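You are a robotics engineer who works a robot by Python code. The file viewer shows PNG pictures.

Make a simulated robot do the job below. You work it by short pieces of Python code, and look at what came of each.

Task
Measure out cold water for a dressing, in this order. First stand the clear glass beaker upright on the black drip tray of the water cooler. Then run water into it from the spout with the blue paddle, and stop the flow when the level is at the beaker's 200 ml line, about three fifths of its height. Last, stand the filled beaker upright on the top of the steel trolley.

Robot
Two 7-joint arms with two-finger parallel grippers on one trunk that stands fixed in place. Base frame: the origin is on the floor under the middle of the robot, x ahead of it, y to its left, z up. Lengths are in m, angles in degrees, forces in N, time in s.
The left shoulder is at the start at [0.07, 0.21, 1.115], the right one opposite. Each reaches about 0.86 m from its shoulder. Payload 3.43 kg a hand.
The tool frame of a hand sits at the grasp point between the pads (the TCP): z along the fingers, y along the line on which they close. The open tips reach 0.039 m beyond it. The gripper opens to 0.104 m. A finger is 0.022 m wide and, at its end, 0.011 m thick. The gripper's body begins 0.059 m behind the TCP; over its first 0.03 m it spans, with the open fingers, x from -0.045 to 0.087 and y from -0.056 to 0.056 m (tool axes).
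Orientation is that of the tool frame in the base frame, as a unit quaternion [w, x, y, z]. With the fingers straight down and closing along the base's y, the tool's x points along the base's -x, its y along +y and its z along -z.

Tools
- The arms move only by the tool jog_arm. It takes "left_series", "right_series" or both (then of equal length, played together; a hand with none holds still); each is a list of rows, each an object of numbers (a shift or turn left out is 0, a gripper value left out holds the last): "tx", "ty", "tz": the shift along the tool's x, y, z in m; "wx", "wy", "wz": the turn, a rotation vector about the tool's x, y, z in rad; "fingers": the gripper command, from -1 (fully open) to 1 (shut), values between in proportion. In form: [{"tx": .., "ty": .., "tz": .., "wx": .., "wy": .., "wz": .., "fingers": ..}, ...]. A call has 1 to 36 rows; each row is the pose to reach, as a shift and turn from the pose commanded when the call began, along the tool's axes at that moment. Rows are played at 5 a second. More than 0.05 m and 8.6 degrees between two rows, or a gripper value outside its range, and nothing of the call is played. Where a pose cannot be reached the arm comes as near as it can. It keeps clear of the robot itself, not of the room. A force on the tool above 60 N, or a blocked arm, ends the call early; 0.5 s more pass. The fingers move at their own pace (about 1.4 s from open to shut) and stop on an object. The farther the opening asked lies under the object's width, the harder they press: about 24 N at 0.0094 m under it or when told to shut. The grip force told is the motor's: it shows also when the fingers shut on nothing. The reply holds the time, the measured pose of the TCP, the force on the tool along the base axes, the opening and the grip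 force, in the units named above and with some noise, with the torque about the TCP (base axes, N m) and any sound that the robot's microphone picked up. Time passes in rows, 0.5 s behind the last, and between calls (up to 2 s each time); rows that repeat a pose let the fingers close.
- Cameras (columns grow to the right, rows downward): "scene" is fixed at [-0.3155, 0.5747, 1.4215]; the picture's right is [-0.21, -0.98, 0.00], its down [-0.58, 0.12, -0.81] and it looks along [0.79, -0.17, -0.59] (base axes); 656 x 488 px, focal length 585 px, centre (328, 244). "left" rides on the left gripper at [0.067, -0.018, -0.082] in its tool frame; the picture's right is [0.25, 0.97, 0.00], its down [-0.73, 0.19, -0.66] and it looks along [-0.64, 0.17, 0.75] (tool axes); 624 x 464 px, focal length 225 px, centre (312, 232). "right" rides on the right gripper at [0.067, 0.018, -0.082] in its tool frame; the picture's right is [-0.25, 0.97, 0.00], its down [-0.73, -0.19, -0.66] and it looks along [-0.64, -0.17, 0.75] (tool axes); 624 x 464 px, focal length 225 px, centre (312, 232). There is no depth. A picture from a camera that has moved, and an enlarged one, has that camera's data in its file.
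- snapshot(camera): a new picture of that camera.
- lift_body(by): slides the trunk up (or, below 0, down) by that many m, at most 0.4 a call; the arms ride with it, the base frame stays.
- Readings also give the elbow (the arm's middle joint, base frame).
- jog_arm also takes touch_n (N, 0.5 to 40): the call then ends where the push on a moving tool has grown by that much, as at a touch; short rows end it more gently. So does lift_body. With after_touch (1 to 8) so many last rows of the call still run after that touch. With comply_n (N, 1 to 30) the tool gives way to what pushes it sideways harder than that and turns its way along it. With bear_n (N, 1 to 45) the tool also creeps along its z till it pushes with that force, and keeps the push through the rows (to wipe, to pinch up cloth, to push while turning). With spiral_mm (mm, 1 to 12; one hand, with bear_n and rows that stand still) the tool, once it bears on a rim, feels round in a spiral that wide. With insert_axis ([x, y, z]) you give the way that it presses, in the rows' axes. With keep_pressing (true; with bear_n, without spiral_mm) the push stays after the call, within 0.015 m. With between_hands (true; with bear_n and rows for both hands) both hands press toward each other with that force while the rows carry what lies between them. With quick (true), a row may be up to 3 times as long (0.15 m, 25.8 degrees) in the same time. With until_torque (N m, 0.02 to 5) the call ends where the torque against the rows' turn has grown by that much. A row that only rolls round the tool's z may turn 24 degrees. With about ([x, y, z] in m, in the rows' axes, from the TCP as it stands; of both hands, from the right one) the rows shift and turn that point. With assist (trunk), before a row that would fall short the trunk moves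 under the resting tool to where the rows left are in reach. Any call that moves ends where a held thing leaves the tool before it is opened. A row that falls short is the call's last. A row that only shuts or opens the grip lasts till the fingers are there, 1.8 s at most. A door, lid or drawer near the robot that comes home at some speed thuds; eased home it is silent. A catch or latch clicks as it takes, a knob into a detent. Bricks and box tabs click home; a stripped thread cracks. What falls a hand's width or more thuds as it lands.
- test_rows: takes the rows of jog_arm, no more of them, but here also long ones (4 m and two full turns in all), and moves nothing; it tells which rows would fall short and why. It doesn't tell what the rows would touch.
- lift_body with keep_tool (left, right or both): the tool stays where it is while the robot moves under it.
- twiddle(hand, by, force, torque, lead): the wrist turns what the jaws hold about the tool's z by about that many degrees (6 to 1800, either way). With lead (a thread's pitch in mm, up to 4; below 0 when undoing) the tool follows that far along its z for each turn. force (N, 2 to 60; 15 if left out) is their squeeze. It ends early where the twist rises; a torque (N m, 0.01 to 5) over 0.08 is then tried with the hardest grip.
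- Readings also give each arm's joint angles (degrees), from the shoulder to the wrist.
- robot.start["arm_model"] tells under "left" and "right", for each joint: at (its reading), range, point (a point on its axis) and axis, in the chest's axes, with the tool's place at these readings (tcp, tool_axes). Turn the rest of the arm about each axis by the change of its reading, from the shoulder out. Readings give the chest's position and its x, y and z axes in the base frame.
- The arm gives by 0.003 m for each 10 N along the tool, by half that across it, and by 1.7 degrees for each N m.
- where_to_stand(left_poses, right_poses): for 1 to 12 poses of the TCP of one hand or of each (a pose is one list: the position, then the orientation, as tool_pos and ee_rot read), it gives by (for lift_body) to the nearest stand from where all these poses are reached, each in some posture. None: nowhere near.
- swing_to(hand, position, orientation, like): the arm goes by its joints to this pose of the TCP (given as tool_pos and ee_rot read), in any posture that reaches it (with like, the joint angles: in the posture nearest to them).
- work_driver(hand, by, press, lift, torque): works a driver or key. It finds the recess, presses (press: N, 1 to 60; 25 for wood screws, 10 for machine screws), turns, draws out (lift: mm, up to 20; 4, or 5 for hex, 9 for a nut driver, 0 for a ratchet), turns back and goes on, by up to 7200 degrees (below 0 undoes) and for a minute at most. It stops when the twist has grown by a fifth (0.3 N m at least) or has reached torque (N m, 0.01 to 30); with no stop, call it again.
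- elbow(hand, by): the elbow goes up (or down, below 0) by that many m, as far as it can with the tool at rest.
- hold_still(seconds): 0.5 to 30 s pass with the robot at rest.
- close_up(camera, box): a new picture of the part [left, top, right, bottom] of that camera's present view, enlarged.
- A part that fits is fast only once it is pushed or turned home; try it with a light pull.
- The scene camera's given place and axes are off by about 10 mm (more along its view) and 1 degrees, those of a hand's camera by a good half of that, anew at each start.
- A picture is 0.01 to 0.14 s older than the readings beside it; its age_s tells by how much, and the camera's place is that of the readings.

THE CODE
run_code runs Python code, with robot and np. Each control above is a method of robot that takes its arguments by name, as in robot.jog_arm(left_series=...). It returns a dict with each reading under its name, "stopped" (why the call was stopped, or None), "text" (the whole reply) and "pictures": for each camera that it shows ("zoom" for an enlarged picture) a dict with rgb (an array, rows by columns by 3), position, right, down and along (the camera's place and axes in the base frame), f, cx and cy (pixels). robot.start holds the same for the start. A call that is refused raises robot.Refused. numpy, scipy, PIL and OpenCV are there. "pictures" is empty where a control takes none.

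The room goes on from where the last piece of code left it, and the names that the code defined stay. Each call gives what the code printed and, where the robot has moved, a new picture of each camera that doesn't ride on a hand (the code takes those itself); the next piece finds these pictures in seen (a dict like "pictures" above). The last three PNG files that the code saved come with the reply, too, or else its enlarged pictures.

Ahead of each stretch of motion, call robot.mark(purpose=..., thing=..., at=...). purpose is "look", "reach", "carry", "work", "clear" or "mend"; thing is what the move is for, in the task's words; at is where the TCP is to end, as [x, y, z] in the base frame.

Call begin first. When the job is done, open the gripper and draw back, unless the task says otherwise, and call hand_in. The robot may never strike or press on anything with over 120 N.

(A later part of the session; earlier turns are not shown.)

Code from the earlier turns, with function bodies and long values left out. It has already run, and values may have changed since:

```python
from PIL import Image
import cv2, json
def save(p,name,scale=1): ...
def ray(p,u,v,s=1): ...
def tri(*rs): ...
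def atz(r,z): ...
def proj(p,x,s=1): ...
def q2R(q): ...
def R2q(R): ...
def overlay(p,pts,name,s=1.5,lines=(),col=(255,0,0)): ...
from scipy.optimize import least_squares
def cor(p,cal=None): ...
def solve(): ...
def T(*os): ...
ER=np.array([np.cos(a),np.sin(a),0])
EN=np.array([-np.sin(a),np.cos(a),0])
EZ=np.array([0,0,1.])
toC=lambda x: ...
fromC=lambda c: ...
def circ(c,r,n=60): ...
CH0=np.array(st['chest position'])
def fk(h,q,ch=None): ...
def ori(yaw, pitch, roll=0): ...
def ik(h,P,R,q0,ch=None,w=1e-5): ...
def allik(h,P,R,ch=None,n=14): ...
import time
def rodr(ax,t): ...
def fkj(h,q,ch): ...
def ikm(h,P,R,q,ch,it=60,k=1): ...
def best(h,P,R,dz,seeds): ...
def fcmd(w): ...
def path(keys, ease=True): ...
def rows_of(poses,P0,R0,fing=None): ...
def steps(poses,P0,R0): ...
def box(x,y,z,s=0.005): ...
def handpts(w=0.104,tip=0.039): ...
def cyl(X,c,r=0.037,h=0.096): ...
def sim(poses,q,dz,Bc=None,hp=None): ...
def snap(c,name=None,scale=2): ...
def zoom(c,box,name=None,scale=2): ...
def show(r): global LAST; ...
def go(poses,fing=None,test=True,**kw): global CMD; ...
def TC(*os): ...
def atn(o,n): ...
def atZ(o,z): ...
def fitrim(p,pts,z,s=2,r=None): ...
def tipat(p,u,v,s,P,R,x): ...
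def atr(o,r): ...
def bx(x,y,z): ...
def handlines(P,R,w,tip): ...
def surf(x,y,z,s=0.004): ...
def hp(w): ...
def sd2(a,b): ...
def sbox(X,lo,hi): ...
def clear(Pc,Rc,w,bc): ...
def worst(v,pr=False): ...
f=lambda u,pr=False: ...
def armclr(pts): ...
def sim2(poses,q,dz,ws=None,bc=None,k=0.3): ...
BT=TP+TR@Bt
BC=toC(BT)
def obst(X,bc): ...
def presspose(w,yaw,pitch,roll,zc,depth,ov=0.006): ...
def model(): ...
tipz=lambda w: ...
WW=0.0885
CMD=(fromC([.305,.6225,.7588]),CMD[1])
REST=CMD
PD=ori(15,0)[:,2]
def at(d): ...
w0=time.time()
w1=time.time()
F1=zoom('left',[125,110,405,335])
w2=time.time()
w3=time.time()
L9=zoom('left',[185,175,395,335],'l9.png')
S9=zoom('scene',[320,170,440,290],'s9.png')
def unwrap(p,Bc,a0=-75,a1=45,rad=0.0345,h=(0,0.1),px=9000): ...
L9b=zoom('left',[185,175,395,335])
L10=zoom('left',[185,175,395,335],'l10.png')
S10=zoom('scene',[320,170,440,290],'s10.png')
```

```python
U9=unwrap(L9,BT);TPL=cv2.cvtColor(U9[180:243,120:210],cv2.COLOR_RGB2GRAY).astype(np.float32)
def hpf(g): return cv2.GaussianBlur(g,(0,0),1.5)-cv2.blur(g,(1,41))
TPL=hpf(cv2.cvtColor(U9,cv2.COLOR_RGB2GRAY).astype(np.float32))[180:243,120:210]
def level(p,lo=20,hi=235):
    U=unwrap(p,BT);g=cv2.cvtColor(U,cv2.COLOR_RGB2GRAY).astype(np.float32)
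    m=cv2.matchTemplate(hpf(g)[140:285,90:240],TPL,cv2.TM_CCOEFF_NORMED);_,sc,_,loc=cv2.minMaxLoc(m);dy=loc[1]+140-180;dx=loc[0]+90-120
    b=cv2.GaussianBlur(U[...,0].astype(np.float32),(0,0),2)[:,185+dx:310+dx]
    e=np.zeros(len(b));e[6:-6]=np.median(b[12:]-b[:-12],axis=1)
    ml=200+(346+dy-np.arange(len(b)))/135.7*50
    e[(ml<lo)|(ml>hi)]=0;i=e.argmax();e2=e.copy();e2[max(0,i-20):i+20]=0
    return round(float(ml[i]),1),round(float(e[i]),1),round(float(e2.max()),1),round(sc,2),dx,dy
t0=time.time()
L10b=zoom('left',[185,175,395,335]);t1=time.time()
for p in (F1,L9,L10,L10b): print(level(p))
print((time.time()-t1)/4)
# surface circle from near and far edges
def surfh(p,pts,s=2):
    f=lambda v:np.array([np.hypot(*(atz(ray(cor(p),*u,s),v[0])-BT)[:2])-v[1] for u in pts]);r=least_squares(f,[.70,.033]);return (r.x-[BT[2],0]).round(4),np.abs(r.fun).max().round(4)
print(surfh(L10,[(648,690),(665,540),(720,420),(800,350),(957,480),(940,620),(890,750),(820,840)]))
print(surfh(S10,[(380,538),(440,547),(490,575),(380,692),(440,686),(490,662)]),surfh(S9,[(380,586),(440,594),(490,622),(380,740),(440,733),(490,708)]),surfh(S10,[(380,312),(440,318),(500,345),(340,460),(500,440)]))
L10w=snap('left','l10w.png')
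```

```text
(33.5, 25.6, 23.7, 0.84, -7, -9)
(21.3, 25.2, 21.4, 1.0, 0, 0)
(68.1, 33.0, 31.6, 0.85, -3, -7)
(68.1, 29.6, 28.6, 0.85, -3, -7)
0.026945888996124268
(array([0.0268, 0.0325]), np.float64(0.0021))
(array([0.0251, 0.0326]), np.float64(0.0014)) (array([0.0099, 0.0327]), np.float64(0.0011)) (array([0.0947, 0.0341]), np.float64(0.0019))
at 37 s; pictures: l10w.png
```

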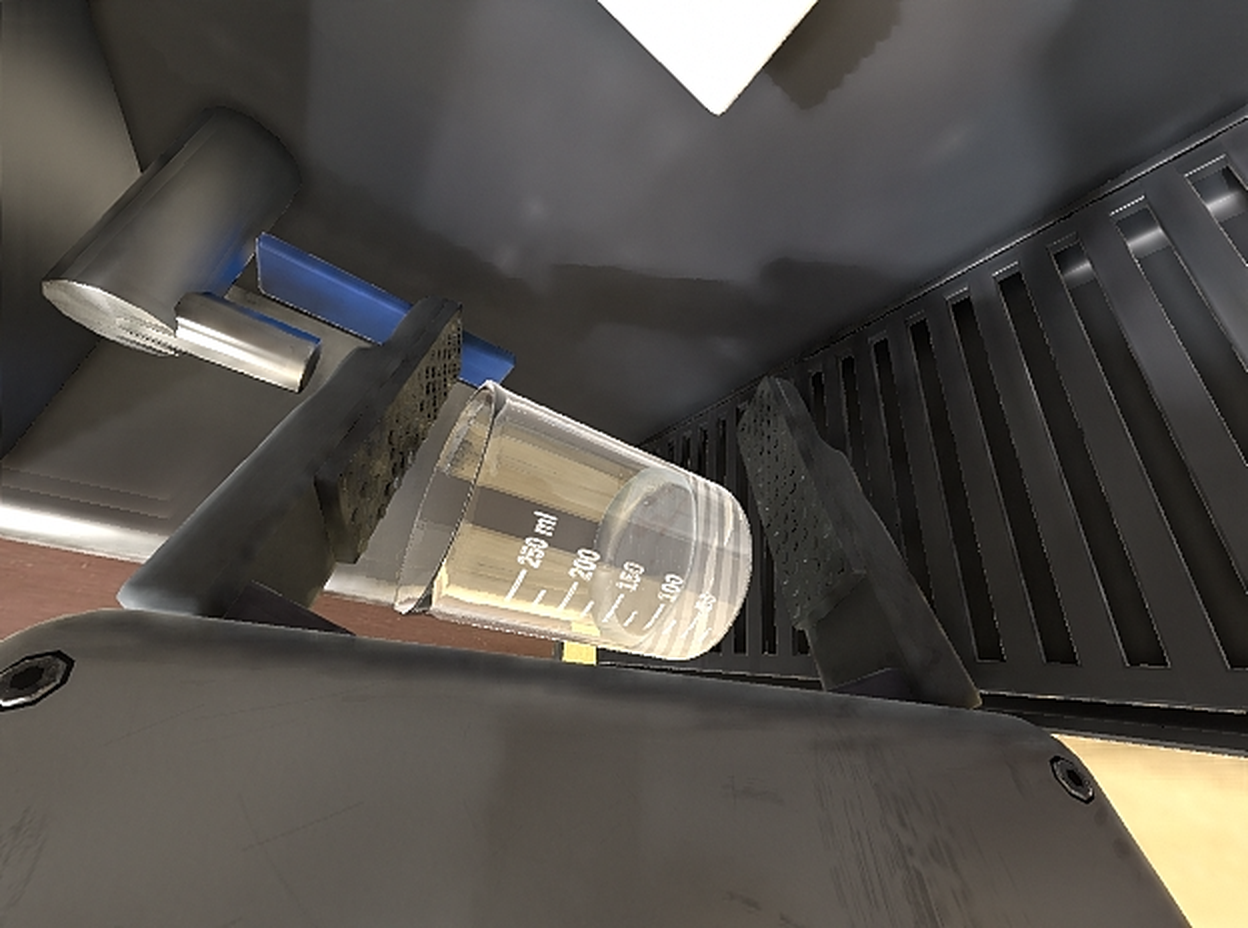

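```python
robot.mark(purpose='work',thing='blue paddle',at=[float(v) for v in at(.017)[0]])
try:
    r=go([at(.009),at(.017)]+[at(.017)]*25,test=False)
    F2=zoom('scene',[320,170,440,290])
finally:
    r=go([at(.009),at(.002)],test=False)
save(F2,'f2.png',2)
L11=zoom('left',[185,175,395,335],'l11.png');S11=zoom('scene',[320,170,440,290])
Image.fromarray(np.hstack([unwrap(p,BT) for p in(L10,L11)])).save('u.png')
```

```text
t 42.2 stopped None C [0.2931 0.7058 0.7482] yaw 22.1 pitch 7.7 roll 68.0 F [ 0.56 -0.99 -0.1 ] tq [0.0, 0.0, 0.01] w 0.0865 0.0 q [63.2, -1.6, -96.2, 15.9, -23.6, -83.3, -108.7] el [0.1524 0.3907 0.9407] chest [0.0049, -0.0001, 1.1006]
  > left joints allow a turn about the tool's z of: [60.0, -320.0]
t 43.1 stopped None C [0.296  0.6931 0.7478] yaw 21.9 pitch 7.7 roll 67.9 F [-0.22 -1.06  0.3 ] tq [0.04, 0.0, 0.0] w 0.0865 0.1 q [63.6, -1.0, -94.9, 20.0, -29.7, -86.9, -103.3] el [0.1511 0.3955 0.9412] chest [0.005, -0.0, 1.1006]
  > left joints allow a turn about the tool's z of: [70.0, -330.0]
at 43 s; pictures: scene, f2.png, l11.png, u.png
```

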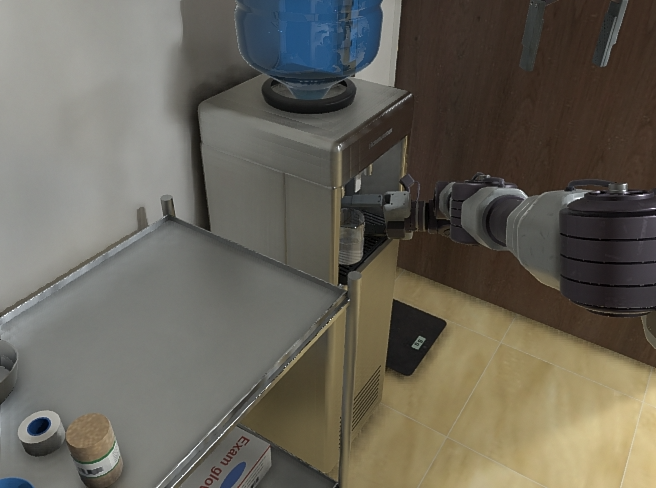

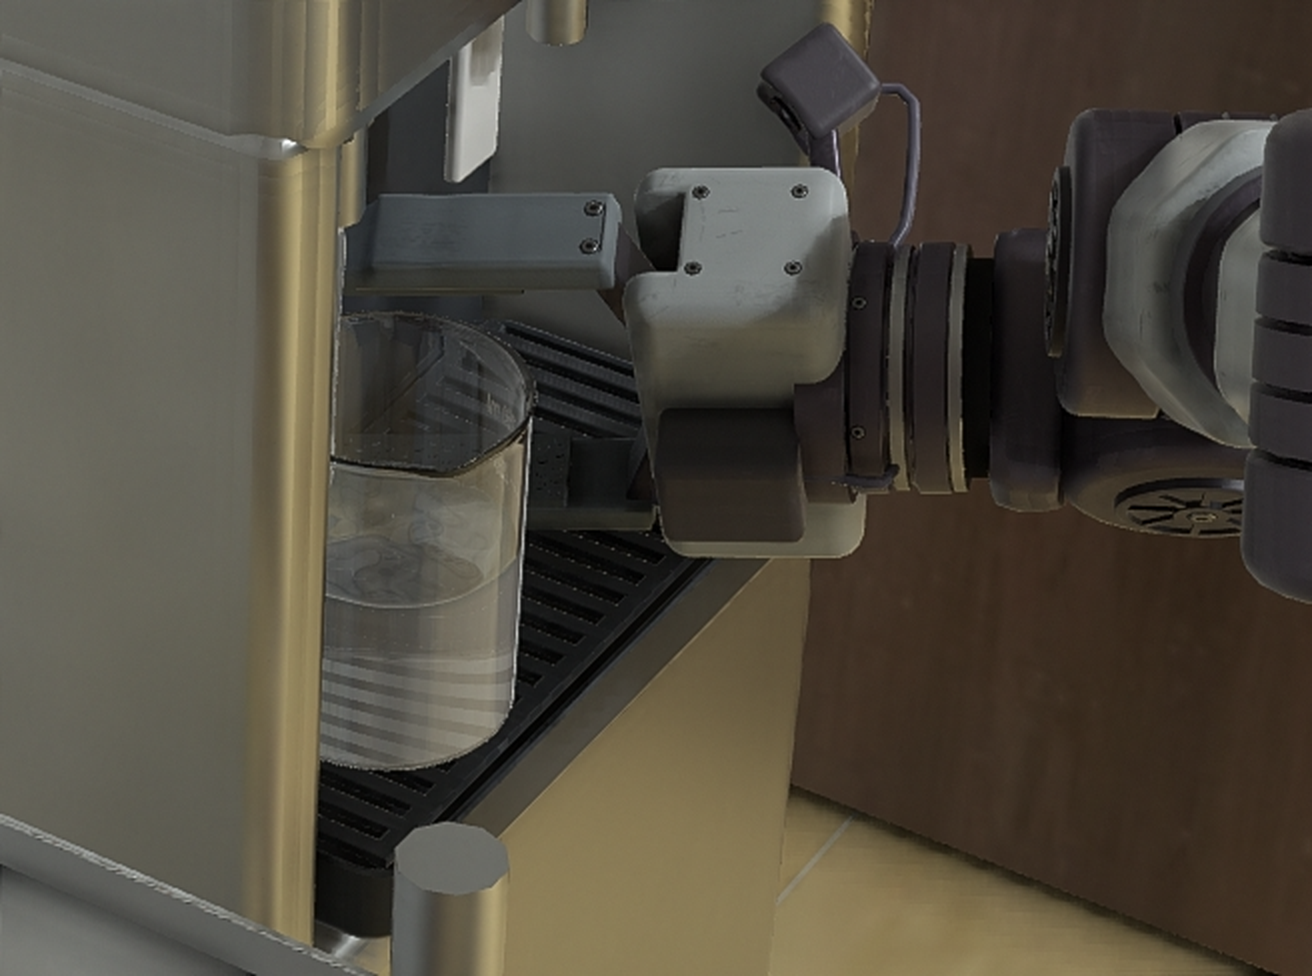

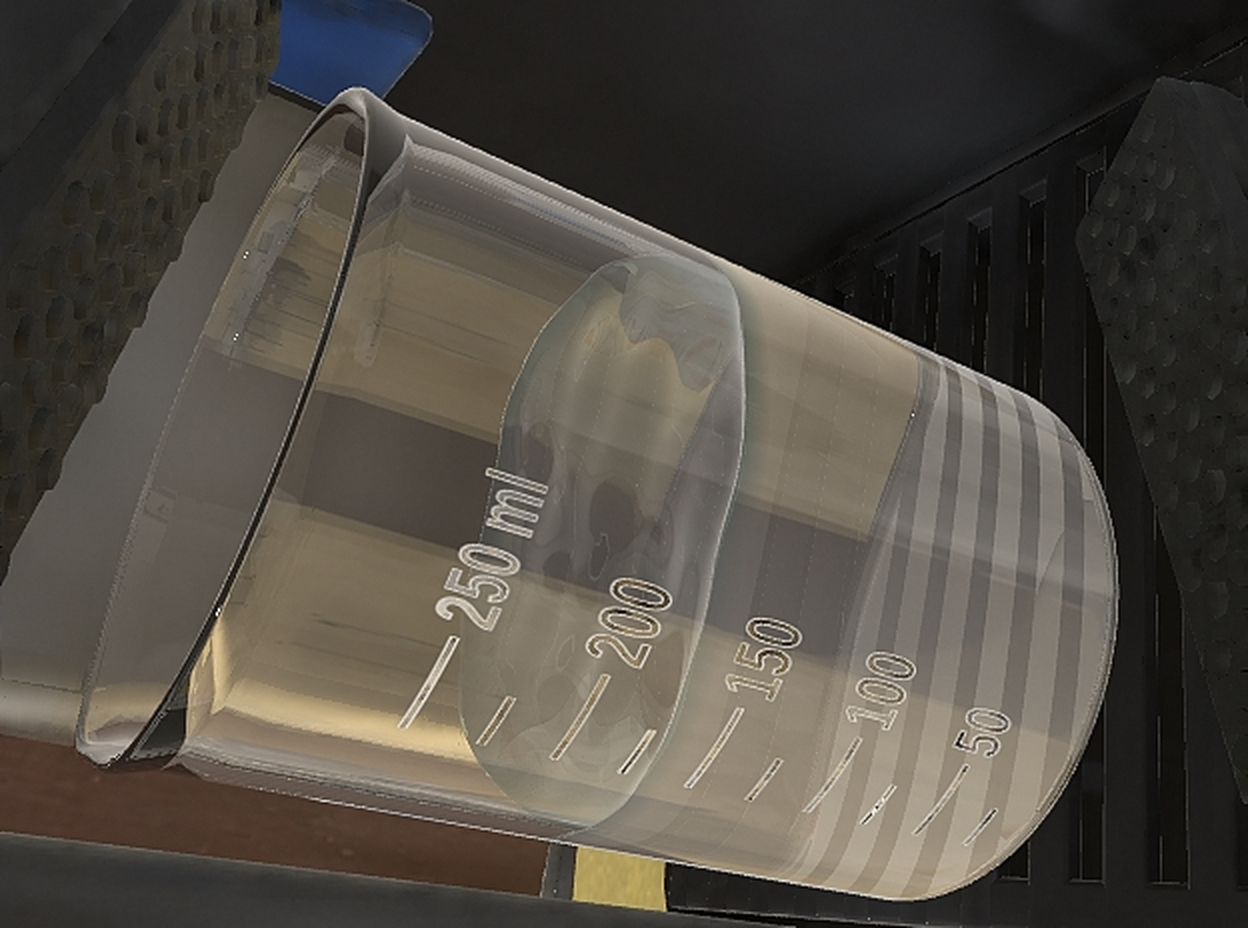

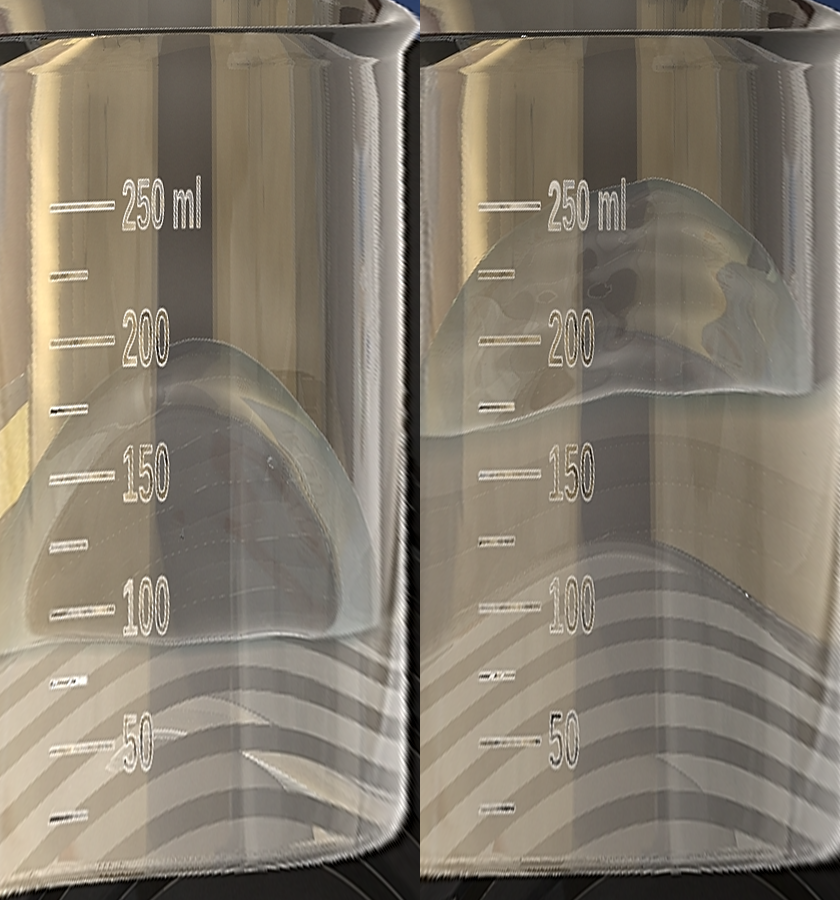

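```python
r=robot.hold_still(seconds=1.5);show(r)
L12=zoom('left',[185,175,395,335],'l12.png');S12=zoom('scene',[320,170,440,290],'s12.png')
Image.fromarray(np.hstack([unwrap(p,BT) for p in(L11,L12)])).save('u.png')
```

```text
t 44.6 stopped None C [0.2961 0.6928 0.7474] yaw 21.9 pitch 7.8 roll 68.0 F [-0.07 -0.07  0.1 ] tq [-0.02, 0.01, 0.0] w 0.0865 0.0 q [63.5, -1.1, -94.9, 19.9, -29.6, -86.8, -103.4] el [0.1538 0.3967 0.9406] chest [0.005, -0.0, 1.1006]
at 45 s; pictures: scene, l12.png, s12.png, u.png
```

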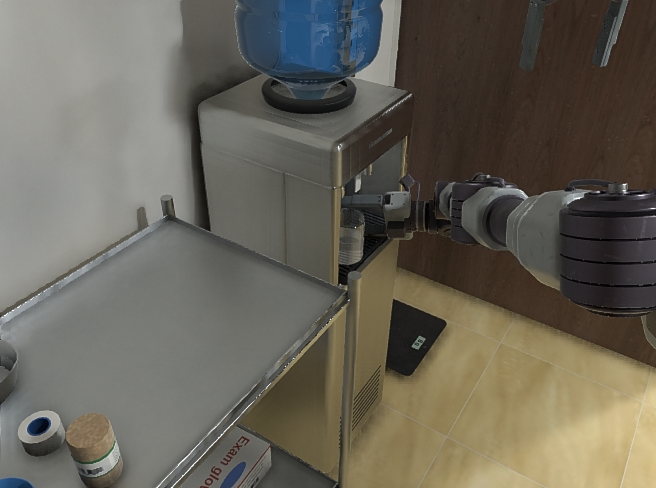

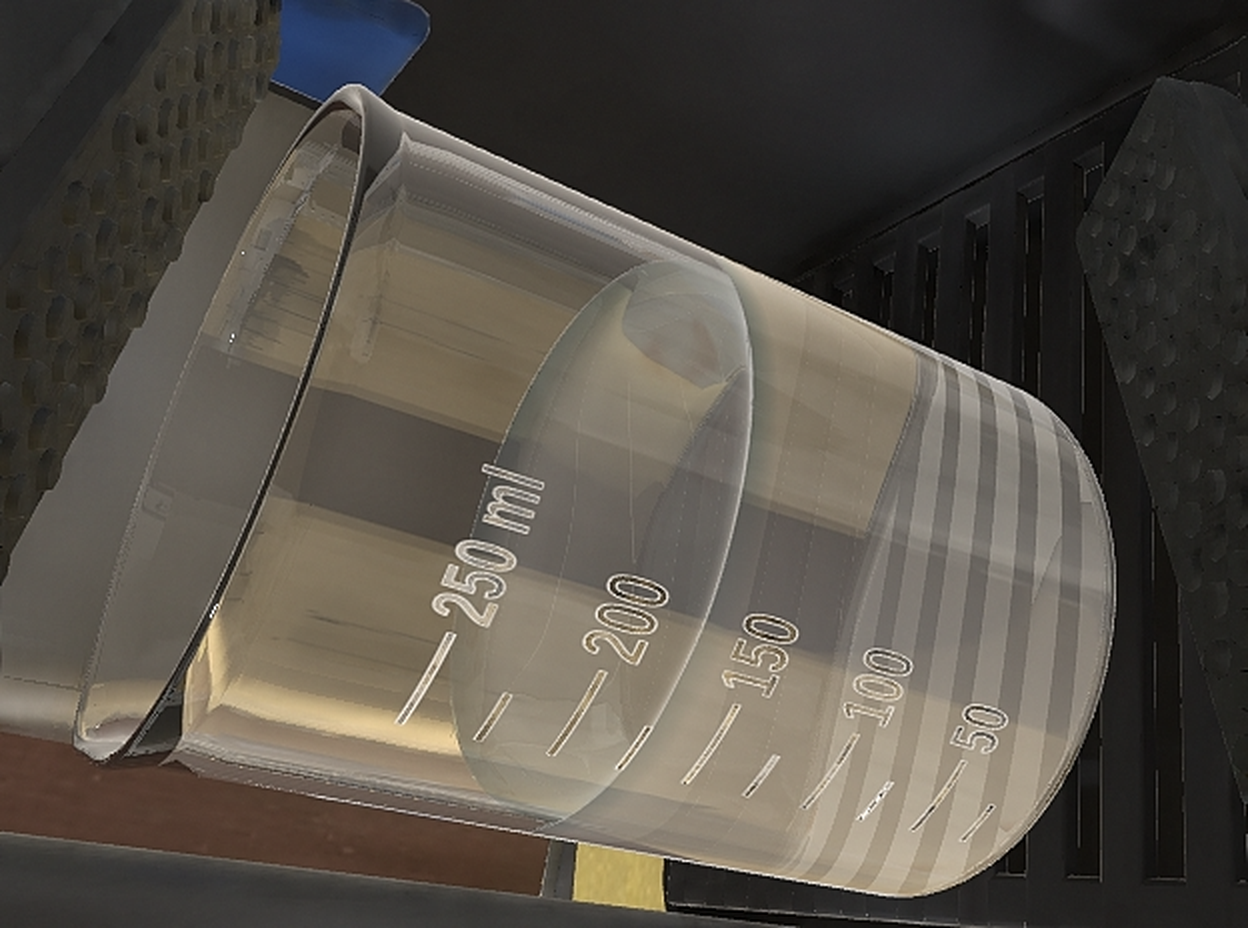

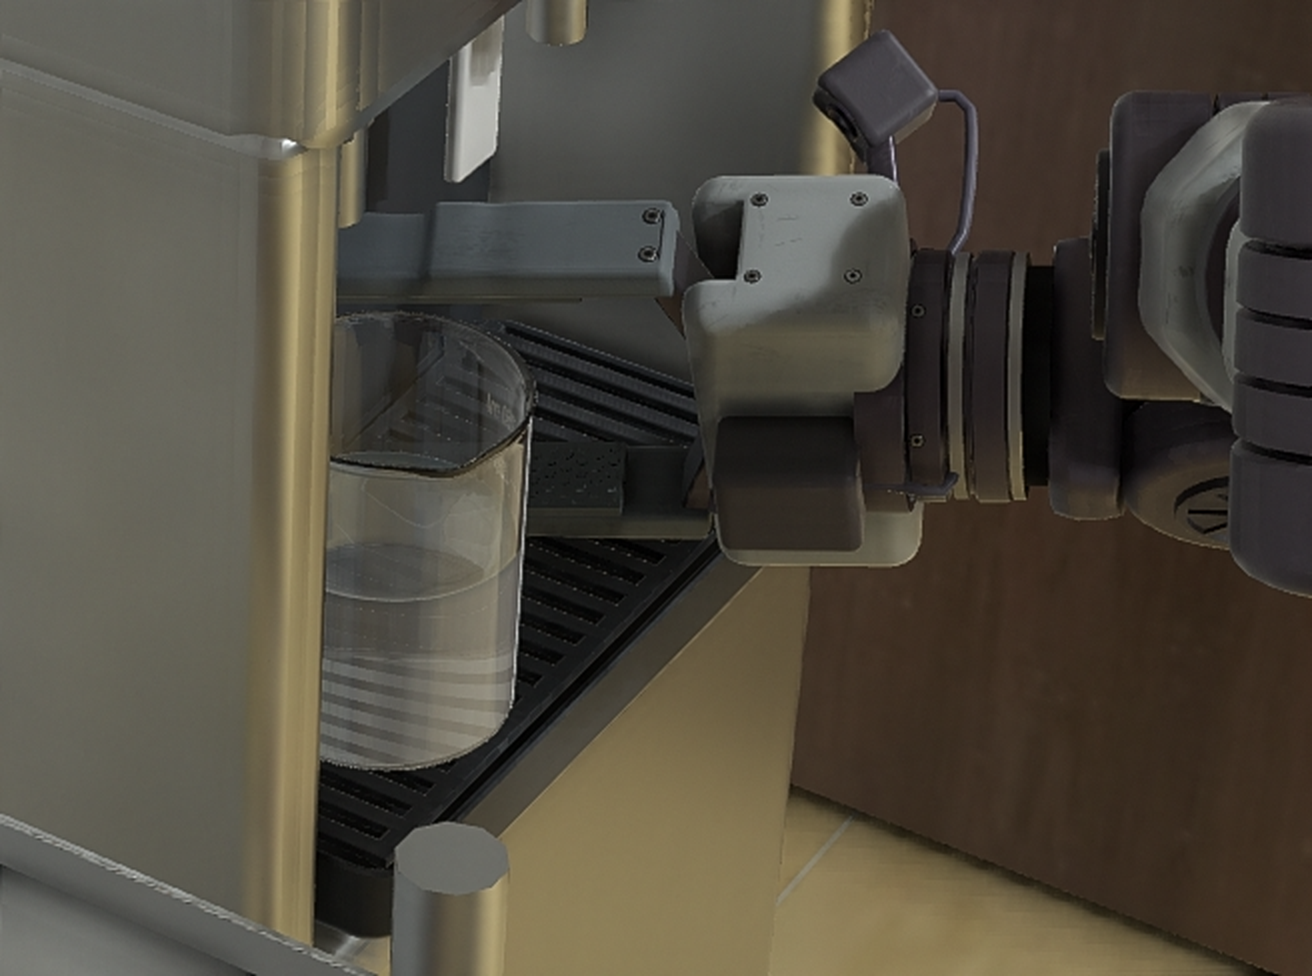

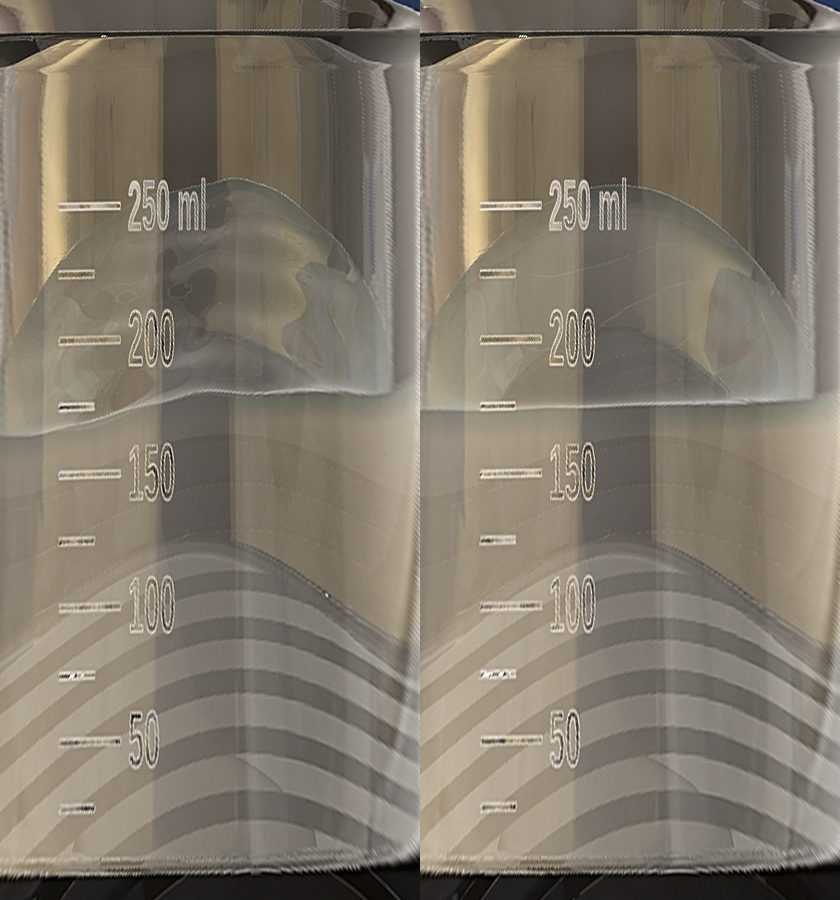

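```python
robot.mark(purpose='work',thing='blue paddle',at=[float(v) for v in at(.017)[0]])
r=go([at(.009),at(.017)]+[at(.017)]*8+[at(.009),at(.001)],test=False)
r=robot.hold_still(seconds=1.0);show(r)
L13=zoom('left',[185,175,395,335],'l13.png');S13=zoom('scene',[320,170,440,290],'s13.png')
Image.fromarray(np.hstack([unwrap(p,BT) for p in(L12,L13)])).save('u.png')
```

```text
t 47.4 stopped None C [0.2964 0.691  0.7476] yaw 21.9 pitch 7.8 roll 68.0 F [-0.35 -0.07  0.8 ] tq [-0.02, -0.03, -0.03] w 0.0865 0.1 q [63.2, 1.2, -93.4, 24.9, -26.5, -89.9, -106.6] el [0.1406 0.4044 0.9406] chest [0.005, -0.0, 1.1009]
  > left joints allow a turn about the tool's z of: [70.0, -330.0]
t 48.4 stopped None C [0.2964 0.6911 0.7475] yaw 21.9 pitch 7.8 roll 68.0 F [-0.21 -0.07  0.3 ] tq [-0.01, 0.0, 0.0] w 0.0865 0.2 q [63.2, 1.1, -93.4, 24.8, -26.5, -89.9, -106.6] el [0.1464 0.4046 0.9393] chest [0.005, 0.0001, 1.1009]
at 48 s; pictures: scene, l13.png, s13.png, u.png
```

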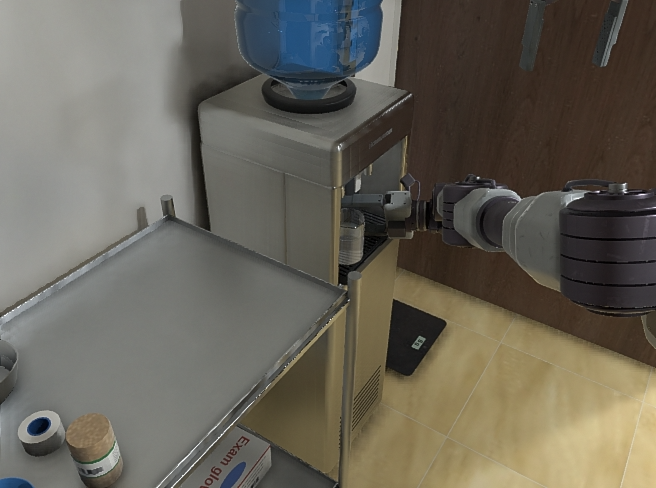

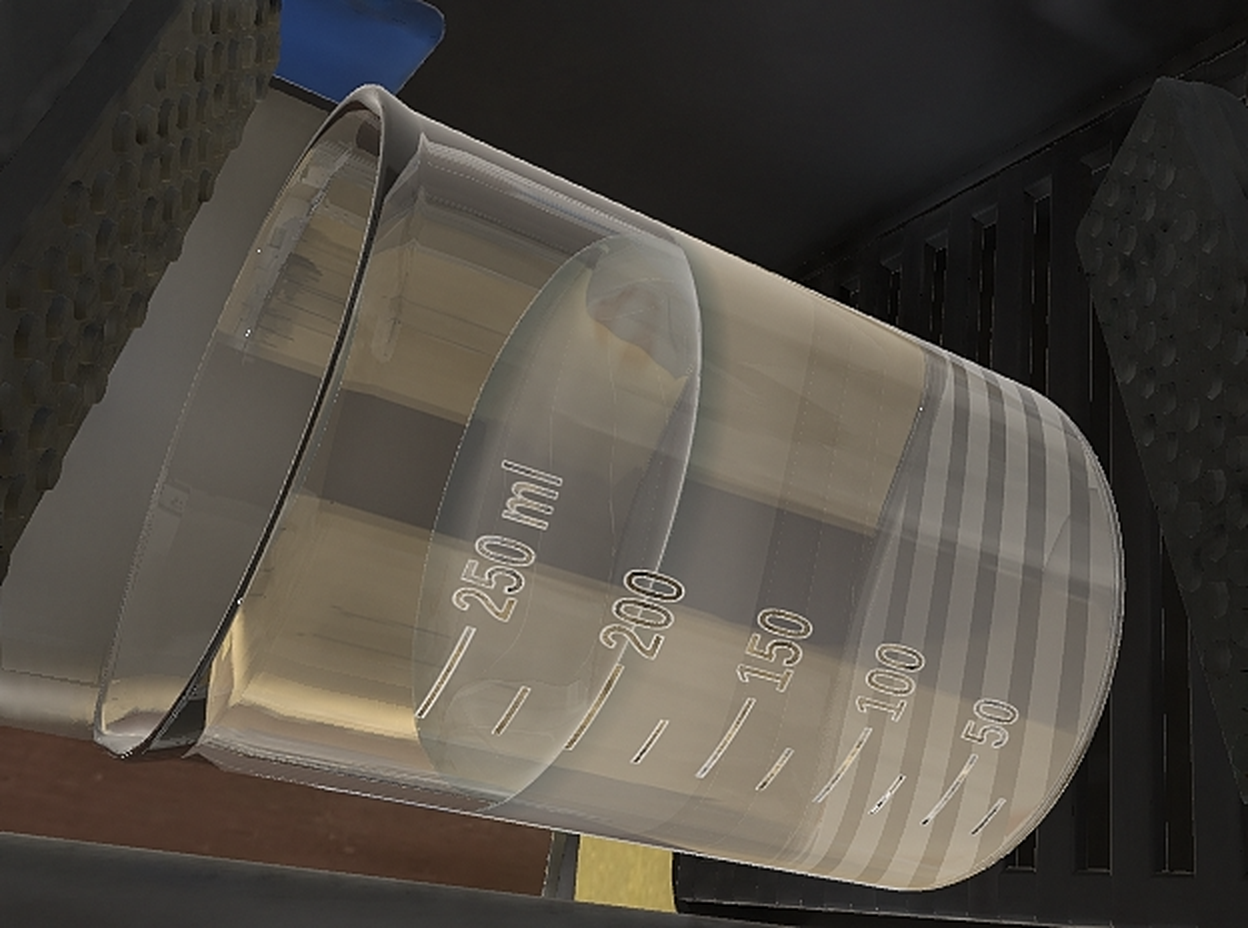

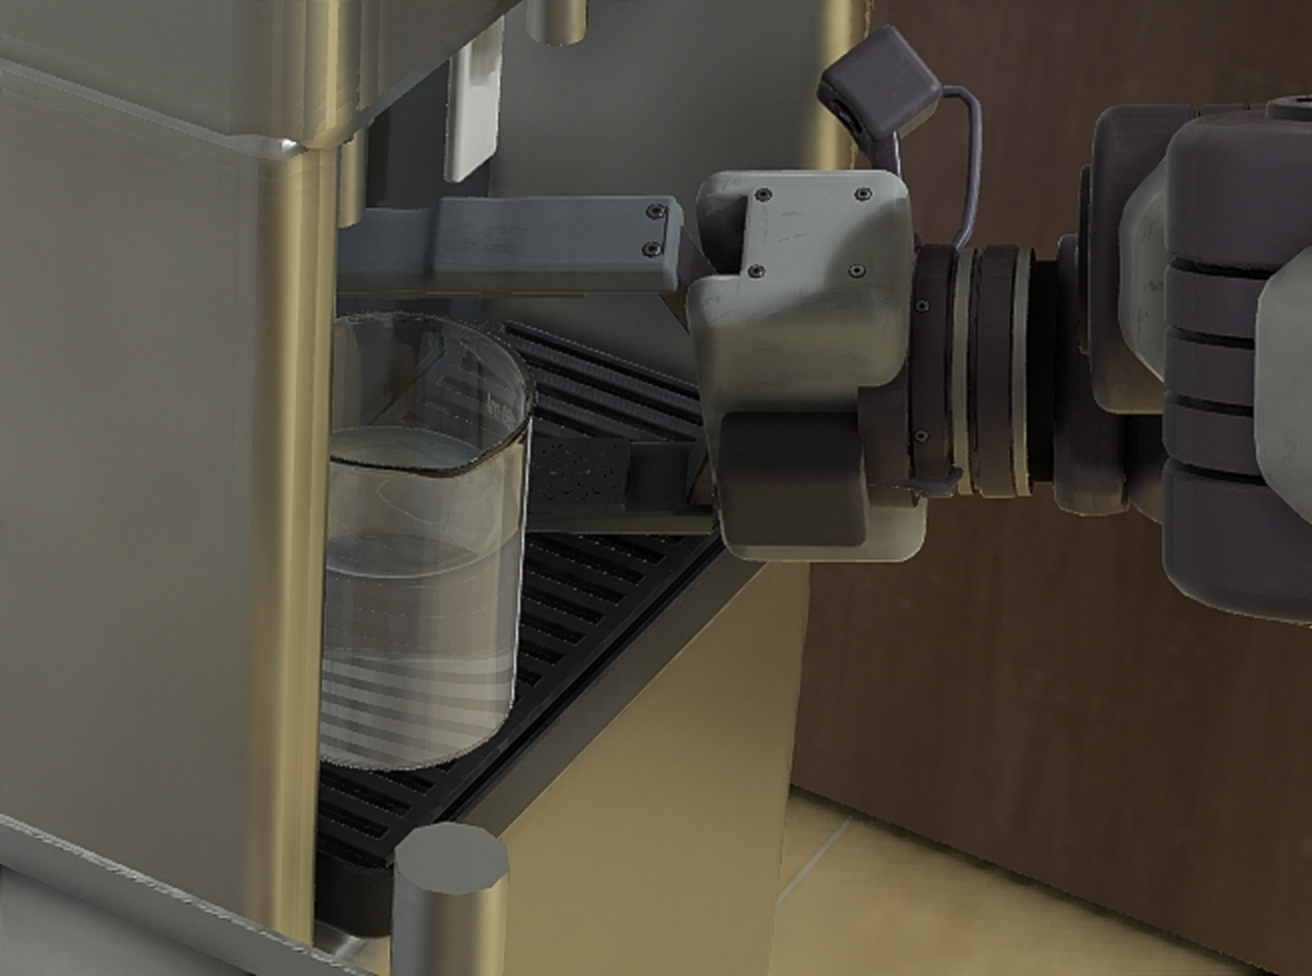

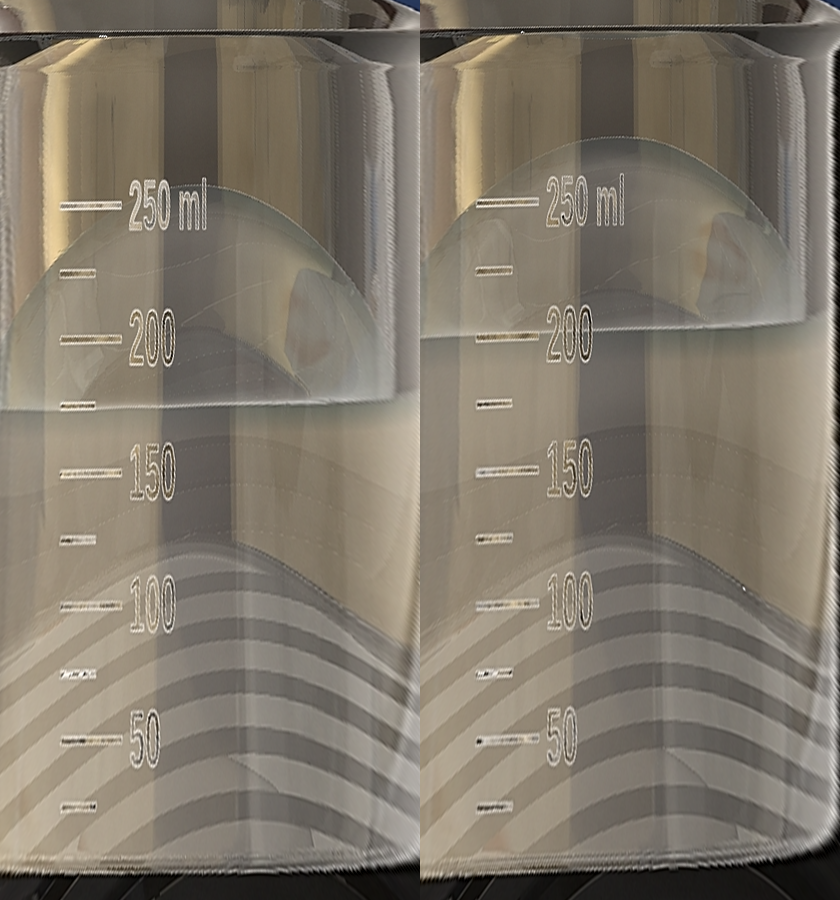

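```python
c=toC(CMD[0]);print(c)
MID=(.289,.608,.773,3,18,44)
P9=path([(0,*c,22,8,69),(1,c[0]+.001,c[1]-.005,c[2]+.001,21.3,8,69),(6,.305,.635,.759,9,11,67),(9,.297,.613,.769,4.5,15,55),(11,*MID)])
print(steps(P9,*CMD).max(0))
q=sim2(P9,LAST['left_joint angles'],-0.013,[WW]*len(P9),BC,k=0)
print(robot.test_rows(left_series=rows_of(P9,*CMD))['text'])
DZ2=0.125
for dz in np.linspace(-.013,DZ2,6): o=ikm('left',*P9[-1],q,CH0+[0,0,dz],k=0);q=o[0]
print(q.round(),o[1])
Y2=2
G2=toC(BT+[0,0,.0525]-.007*ori(Y2,0)[:,2]);print(G2)
K10=[(0,*MID),(3,.270,.606,.777,2.5,21,24),(6,.2515,.618,.764,Y2,25,3),(9,.2488,.652,.741,Y2,27,0),(12,G2[0],G2[1]-.002,G2[2]+.0005,Y2,27,0),(13,*G2,Y2,27,0)]
P10=path(K10);print(steps(P10,*P9[-1]).max(0))
q=sim2(P10,q,DZ2,[WW]*len(P10),BC,k=0)
K11=[(0,*G2,Y2,27,0),(2,G2[0],G2[1]-.003,G2[2]+.011,Y2,27,0),(7,.246,.60,.748,-1,27,0),(11,.228,.562,.80,-6,27,0),(16,.16,.560,.89,-7,27,0),(21,.05,.60,.922,-4,27,0),(26,-.06,.65,.915,2,27,0),(30,-.095,.665,.885,4,27,0),(31,-.096,.665,.881,4,27,0)]
P11=path(K11);print(steps(P11,*P10[-1]).max(0))
q=sim2(P11,q,DZ2,k=0)
```

```text
[0.2965 0.6912 0.749 ]
[0.01193152 5.90574987]
1 [0.298 0.686 0.75 ] e=0.000 m=24 [  63    1  -93   26  -27  -90 -106] [0.14 0.41 0.94] (0.195, 0.143) [('Lf-beaker', 9), ('Rf-tray', 13), ('Rf-beaker', 17)]
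2 [0.299 0.678 0.751] e=0.000 m=22 [  63    4  -92   33  -31  -93 -103] [0.13 0.42 0.94] (0.182, 0.153) [('Lf-beaker', 11), ('Rf-tray', 14), ('Rf-beaker', 16)]
3 [0.301 0.668 0.753] e=0.000 m=18 [  63    7  -91   41  -35  -97 -100] [0.12 0.43 0.94] (0.165, 0.16) [('Lf-beaker', 12), ('Rf-tray', 16), ('Rf-beaker', 16)]
4 [0.303 0.656 0.755] e=0.000 m=16 [ 62  10 -89  48 -38 -99 -98] [0.11 0.44 0.94] (0.149, 0.167) [('Lf-beaker', 13), ('Rf-tray', 17), ('Rf-beaker', 20)]
5 [0.304 0.645 0.757] e=0.000 m=14 [  62   12  -88   55  -40 -101  -97] [0.09 0.45 0.93] (0.136, 0.174) [('Lf-beaker', 14), ('Rf-tray', 19), ('Rf-beaker', 25)]
6 [0.305 0.635 0.759] e=0.000 m=12 [  61   14  -87   61  -41 -103  -96] [0.08 0.45 0.93] (0.125, 0.18) [('Lf-beaker', 15), ('Rf-tray', 21), ('Rf-beaker', 30)]
7 [0.304 0.626 0.762] e=0.000 m=11 [  60   16  -85   66  -41 -104  -95] [0.07 0.46 0.93] (0.114, 0.185) [('Lf-beaker', 17), ('Rf-tray', 24), ('Rf-beaker', 36)]
8 [0.3   0.618 0.766] e=0.000 m=9 [  59   18  -83   71  -41 -106  -93] [0.06 0.47 0.93] (0.102, 0.183) [('Lf-beaker', 17), ('Rf-tray', 29), ('Lf-lip', 38)]
9 [0.297 0.613 0.769] e=0.000 m=9 [  58   20  -81   76  -40 -106  -91] [0.05 0.47 0.92] (0.092, 0.182) [('Lf-beaker', 16), ('Lf-lip', 33), ('Rf-tray', 34)]
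10 [0.293 0.61  0.771] e=0.000 m=8 [  57   21  -80   79  -38 -107  -88] [0.04 0.47 0.92] (0.084, 0.181) [('Lf-beaker', 14), ('Lf-lip', 28), ('Rf-tray', 39)]
11 [0.289 0.608 0.773] e=0.000 m=9 [  57   23  -78   82  -36 -106  -85] [0.03 0.48 0.92] (0.077, 0.18) [('Lf-beaker', 12), ('Lf-lip', 22), ('Lf-bspout', 43)]
every row is in reach
[  55.   11. -102.   52.  -27.  -87.  -72.] 4.59092192618998e-16
[0.2477 0.6805 0.7285]
[0.01552686 8.25933304]
1 [0.283 0.607 0.776] e=0.000 m=26 [  55   13 -101   57  -25  -89  -68] [0.07 0.44 1.03] (0.196, 0.209) [('Lf-beaker', 12), ('Lf-lip', 16), ('Lf-bspout', 46)]
2 [0.276 0.606 0.777] e=0.000 m=25 [  55   15 -100   61  -22  -90  -64] [0.06 0.44 1.03] (0.188, 0.204) [('Lf-beaker', 12), ('Lf-lip', 13), ('Lf-left', 43)]
3 [0.27  0.606 0.777] e=0.000 m=25 [ 54  17 -99  64 -20 -90 -60] [0.05 0.45 1.03] (0.181, 0.2) [('Lf-lip', 12), ('Lf-beaker', 14), ('Lf-left', 35)]
4 [0.263 0.608 0.775] e=0.000 m=25 [ 54  19 -99  66 -16 -90 -56] [0.04 0.46 1.03] (0.172, 0.196) [('Lf-lip', 11), ('Lf-beaker', 14), ('Lf-left', 27)]
5 [0.256 0.612 0.77 ] e=0.000 m=26 [ 53  21 -99  67 -12 -89 -51] [0.02 0.46 1.03] (0.164, 0.193) [('Lf-lip', 11), ('Lf-beaker', 15), ('Lf-left', 20)]
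6 [0.252 0.618 0.764] e=0.000 m=28 [ 53  22 -98  67 -10 -87 -49] [0.02 0.46 1.03] (0.158, 0.189) [('Lf-left', 16), ('Lf-lip', 17), ('Lf-beaker', 17)]
7 [0.25  0.627 0.757] e=0.000 m=31 [ 52  22 -98  64  -9 -84 -48] [0.02 0.46 1.03] (0.155, 0.184) [('Lf-beaker', 14), ('Lf-left', 15), ('Rf-beaker', 16)]
8 [0.249 0.64  0.748] e=0.000 m=35 [ 52  21 -98  60  -9 -80 -48] [0.02 0.46 1.03] (0.152, 0.174) [('Lf-beaker', 10), ('Rf-beaker', 11), ('Lf-left', 12)]
9 [0.249 0.652 0.741] e=0.000 m=38 [ 52  20 -98  56  -8 -77 -48] [0.03 0.45 1.02] (0.151, 0.166) [('Lf-beaker', 9), ('Rf-beaker', 9), ('Lf-left', 11)]
10 [0.248 0.663 0.736] e=0.000 m=41 [ 52  19 -98  52  -8 -74 -48] [0.03 0.45 1.02] (0.15, 0.159) [('Rf-beaker', 9), ('Lf-beaker', 9), ('Lf-left', 11)]
11 [0.248 0.672 0.731] e=0.000 m=41 [ 52  18 -99  48  -7 -71 -48] [0.04 0.45 1.02] (0.151, 0.15) [('Rf-beaker', 9), ('Lf-beaker', 9), ('Lf-left', 10)]
12 [0.248 0.678 0.729] e=0.000 m=41 [ 52  18 -99  46  -7 -69 -48] [0.04 0.44 1.02] (0.151, 0.144) [('Rf-beaker', 9), ('Lf-beaker', 9), ('Lf-left', 10)]
13 [0.248 0.68  0.728] e=0.000 m=41 [ 52  18 -99  45  -7 -68 -48] [0.04 0.44 1.02] (0.151, 0.142) [('Rf-beaker', 9), ('Lf-beaker', 9), ('Lf-left', 10)]
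[0.02757881 1.55667784]
1 [0.248 0.68  0.735] e=0.000 m=42 [ 52  19 -98  48  -8 -70 -48] [0.04 0.45 1.02] (0.151, 0.143) 
2 [0.248 0.678 0.74 ] e=0.000 m=42 [ 53  19 -98  50  -8 -71 -48] [0.03 0.45 1.03] (0.151, 0.145) 
3 [0.248 0.67  0.742] e=0.000 m=42 [ 53  20 -98  53  -8 -73 -48] [0.03 0.46 1.03] (0.151, 0.152) 
4 [0.247 0.654 0.743] e=0.000 m=39 [ 52  21 -98  57  -8 -76 -48] [0.02 0.46 1.03] (0.149, 0.163) 
5 [0.247 0.634 0.744] e=0.000 m=35 [ 52  22 -99  62  -8 -80 -47] [0.02 0.46 1.03] (0.149, 0.178) 
6 [0.247 0.615 0.746] e=0.000 m=32 [  52   22 -100   66   -8  -83  -47] [0.01 0.46 1.02] (0.149, 0.19) 
7 [0.246 0.6   0.748] e=0.000 m=29 [  52   23 -101   70   -8  -86  -46] [0.01 0.46 1.02] (0.15, 0.198) 
8 [0.244 0.588 0.755] e=0.000 m=27 [  52   24 -102   74   -8  -88  -46] [0.01 0.47 1.03] (0.15, 0.202) 
9 [0.24  0.576 0.768] e=0.000 m=24 [  53   26 -102   80   -8  -91  -46] [-0.    0.47  1.03] (0.152, 0.205) 
10 [0.234 0.566 0.784] e=0.000 m=21 [  54   28 -103   86   -9  -94  -46] [-0.01  0.48  1.04] (0.155, 0.206) 
11 [0.228 0.562 0.8  ] e=0.000 m=19 [  54   31 -102   92  -10  -96  -47] [-0.02  0.49  1.05] (0.159, 0.207) 
12 [0.219 0.561 0.818] e=0.000 m=17 [  55   33 -101   96  -10  -98  -48] [-0.04  0.5   1.05] (0.162, 0.207) 
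13 [0.207 0.561 0.838] e=0.000 m=15 [  55   36  -99  102  -10 -100  -50] [-0.05  0.5   1.06] (0.167, 0.209) 
14 [0.193 0.56  0.859] e=0.000 m=13 [  55   40  -97  108  -11 -102  -52] [-0.07  0.51  1.07] (0.173, 0.214) 
15 [0.177 0.56  0.877] e=0.000 m=11 [  55   43  -96  113  -10 -104  -53] [-0.09  0.52  1.08] (0.18, 0.22) 
16 [0.16 0.56 0.89] e=0.000 m=10 [  55   46  -95  117  -10 -105  -54] [-0.11  0.52  1.08] (0.186, 0.227) 
17 [0.141 0.563 0.899] e=0.000 m=10 [  55   49  -95  120  -10 -105  -54] [-0.13  0.52  1.09] (0.19, 0.232) 
18 [0.12  0.57  0.908] e=0.000 m=11 [  56   53  -96  123  -11 -104  -54] [-0.15  0.52  1.1 ] (0.193, 0.237) 
19 [0.096 0.58  0.915] e=0.000 m=12 [  56   58  -96  125  -11 -103  -53] [-0.17  0.52  1.12] (0.194, 0.242) 
20 [0.073 0.59  0.92 ] e=0.000 m=14 [  57   62  -97  127  -12 -101  -51] [-0.19  0.52  1.13] (0.191, 0.247) 
21 [0.05  0.6   0.922] e=0.000 m=16 [ 58  65 -98 128 -15 -98 -48] [-0.21  0.52  1.14] (0.184, 0.249) 
22 [0.026 0.61  0.922] e=0.000 m=16 [ 59  69 -99 128 -18 -96 -44] [-0.23  0.52  1.16] (0.176, 0.251) 
23 [0.001 0.621 0.921] e=0.000 m=17 [  61   72 -101  127  -23  -93  -38] [-0.24  0.51  1.17] (0.169, 0.254) 
24 [-0.023  0.633  0.919] e=0.000 m=18 [  64   74 -104  126  -30  -91  -30] [-0.26  0.51  1.18] (0.165, 0.257) 
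25 [-0.044  0.643  0.917] e=0.000 m=19 [  68   76 -107  125  -40  -88  -20] [-0.26  0.51  1.19] (0.162, 0.262) 
26 [-0.06   0.65   0.915] e=0.000 m=21 [  73   75 -112  123  -51  -87   -8] [-0.26  0.51  1.19] (0.161, 0.266) 
27 [-0.072  0.655  0.91 ] e=0.000 m=22 [  78   73 -120  121  -62  -86    6] [-0.24  0.52  1.2 ] (0.158, 0.26) 
28 [-0.083  0.66   0.901] e=0.000 m=13 [  85   67 -131  119  -71  -85   23] [-0.21  0.53  1.21] (0.153, 0.245) 
29 [-0.091  0.664  0.892] e=0.000 m=3 [  90   61 -144  116  -73  -83   36] [-0.18  0.54  1.21] (0.147, 0.236) 
30 [-0.095  0.665  0.885] e=0.021 m=0 [  90   57 -147  115  -74  -82   43] [-0.15  0.55  1.22] (0.139, 0.225) 
31 [-0.096  0.665  0.881] e=0.031 m=0 [  90   55 -147  114  -75  -82   47] [-0.14  0.55  1.21] (0.135, 0.219)
at 48 s; pictures: scene
```

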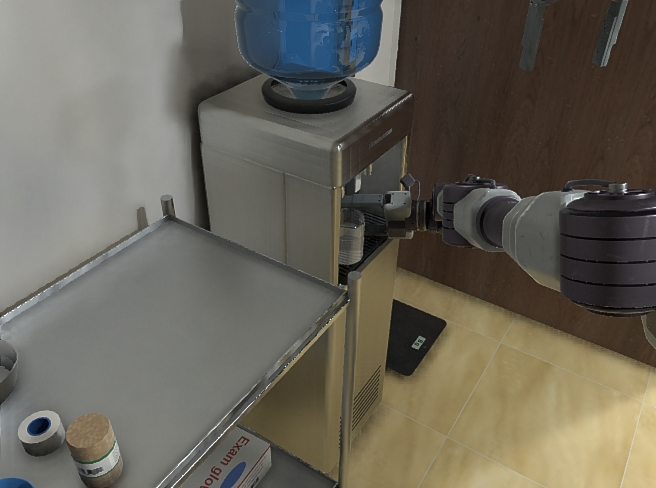

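```python
MID=(.301,.617,.767,7,15,58)
P9=path([(0,*c,22,8,69),(1,c[0]+.001,c[1]-.005,c[2]+.001,21.3,8,69),(5,.304,.642,.759,11.5,11,67),(8,*MID)])
q=sim2(P9,LAST['left_joint angles'],-0.013,[WW]*len(P9),BC,k=0)
for dz in np.linspace(-.013,DZ2,6): o=ikm('left',*P9[-1],q,CH0+[0,0,dz],k=0);q=o[0]
print(q.round(),o[1]);assert o[1]<1e-3 and q[3]>15
robot.mark(purpose='clear',thing='blue paddle',at=[float(v) for v in P9[-1][0]])
r=go(P9)
robot.mark(purpose='reach',thing='filled beaker',at=[float(v) for v in fromC(G2)])
r=robot.lift_body(by=0.135,keep_tool='left');show(r)
L14=zoom('left',[200,130,420,295],'l14.png')
overlay(cor(L14),[],'l14o.png',2,[circ(BT+[0,0,.096],.036),circ(BT,.035)])
```

```text
1 [0.298 0.686 0.75 ] e=0.000 m=24 [  63    1  -93   26  -27  -90 -106] [0.14 0.41 0.94] (0.195, 0.143) [('Lf-beaker', 9), ('Rf-tray', 13), ('Rf-beaker', 17)]
2 [0.299 0.678 0.752] e=0.000 m=22 [  63    4  -92   33  -31  -93 -102] [0.13 0.42 0.94] (0.18, 0.154) [('Lf-beaker', 11), ('Rf-tray', 15), ('Rf-beaker', 16)]
3 [0.301 0.666 0.754] e=0.000 m=18 [ 63   7 -90  42 -36 -97 -99] [0.12 0.43 0.94] (0.162, 0.16) [('Lf-beaker', 12), ('Rf-tray', 17), ('Rf-beaker', 17)]
4 [0.303 0.653 0.756] e=0.000 m=15 [  62   10  -88   50  -39 -100  -97] [0.1  0.44 0.94] (0.146, 0.168) [('Lf-beaker', 14), ('Rf-tray', 19), ('Rf-beaker', 21)]
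5 [0.304 0.642 0.759] e=0.000 m=13 [  61   12  -86   57  -41 -102  -96] [0.09 0.45 0.93] (0.133, 0.174) [('Lf-beaker', 15), ('Rf-tray', 21), ('Rf-beaker', 26)]
6 [0.304 0.633 0.762] e=0.000 m=11 [  60   14  -84   62  -41 -104  -95] [0.08 0.46 0.93] (0.122, 0.18) [('Lf-beaker', 16), ('Rf-tray', 23), ('Rf-beaker', 31)]
7 [0.303 0.625 0.764] e=0.000 m=10 [  59   16  -82   67  -41 -105  -94] [0.07 0.46 0.93] (0.111, 0.184) [('Lf-beaker', 16), ('Rf-tray', 26), ('Lf-bspout', 37)]
8 [0.301 0.617 0.767] e=0.000 m=9 [  58   17  -80   71  -41 -106  -93] [0.06 0.46 0.92] (0.101, 0.184) [('Lf-beaker', 16), ('Rf-tray', 30), ('Lf-lip', 36)]
[  54.    2. -105.   34.  -25.  -82.  -86.] 7.667304994184194e-16
t 51.1 stopped None C [0.3021 0.6157 0.7666] yaw 7.2 pitch 15.0 roll 55.2 F [-0.21  0.07  0.  ] tq [0.02, 0.0, 0.0] w 0.0865 0.1 q [57.9, 17.2, -79.2, 71.7, -40.3, -107.6, -93.2] el [0.0606 0.4672 0.9213] chest [0.0049, 0.0002, 1.1009]
  > left joints allow a turn about the tool's z of: [110.0, -350.0]
t 53.9 stopped None C [0.3027 0.6169 0.7655] yaw 7.3 pitch 14.9 roll 55.3 F [0.78 0.21 0.4 ] tq [-0.03, -0.02, 0.0] w 0.0865 0.0 q [54.5, 2.4, -103.5, 36.0, -25.5, -84.1, -86.1] el [0.1168 0.3884 1.025 ] chest [0.0051, 0.0018, 1.237]
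at 54 s; pictures: scene, l14.png, l14o.png
```

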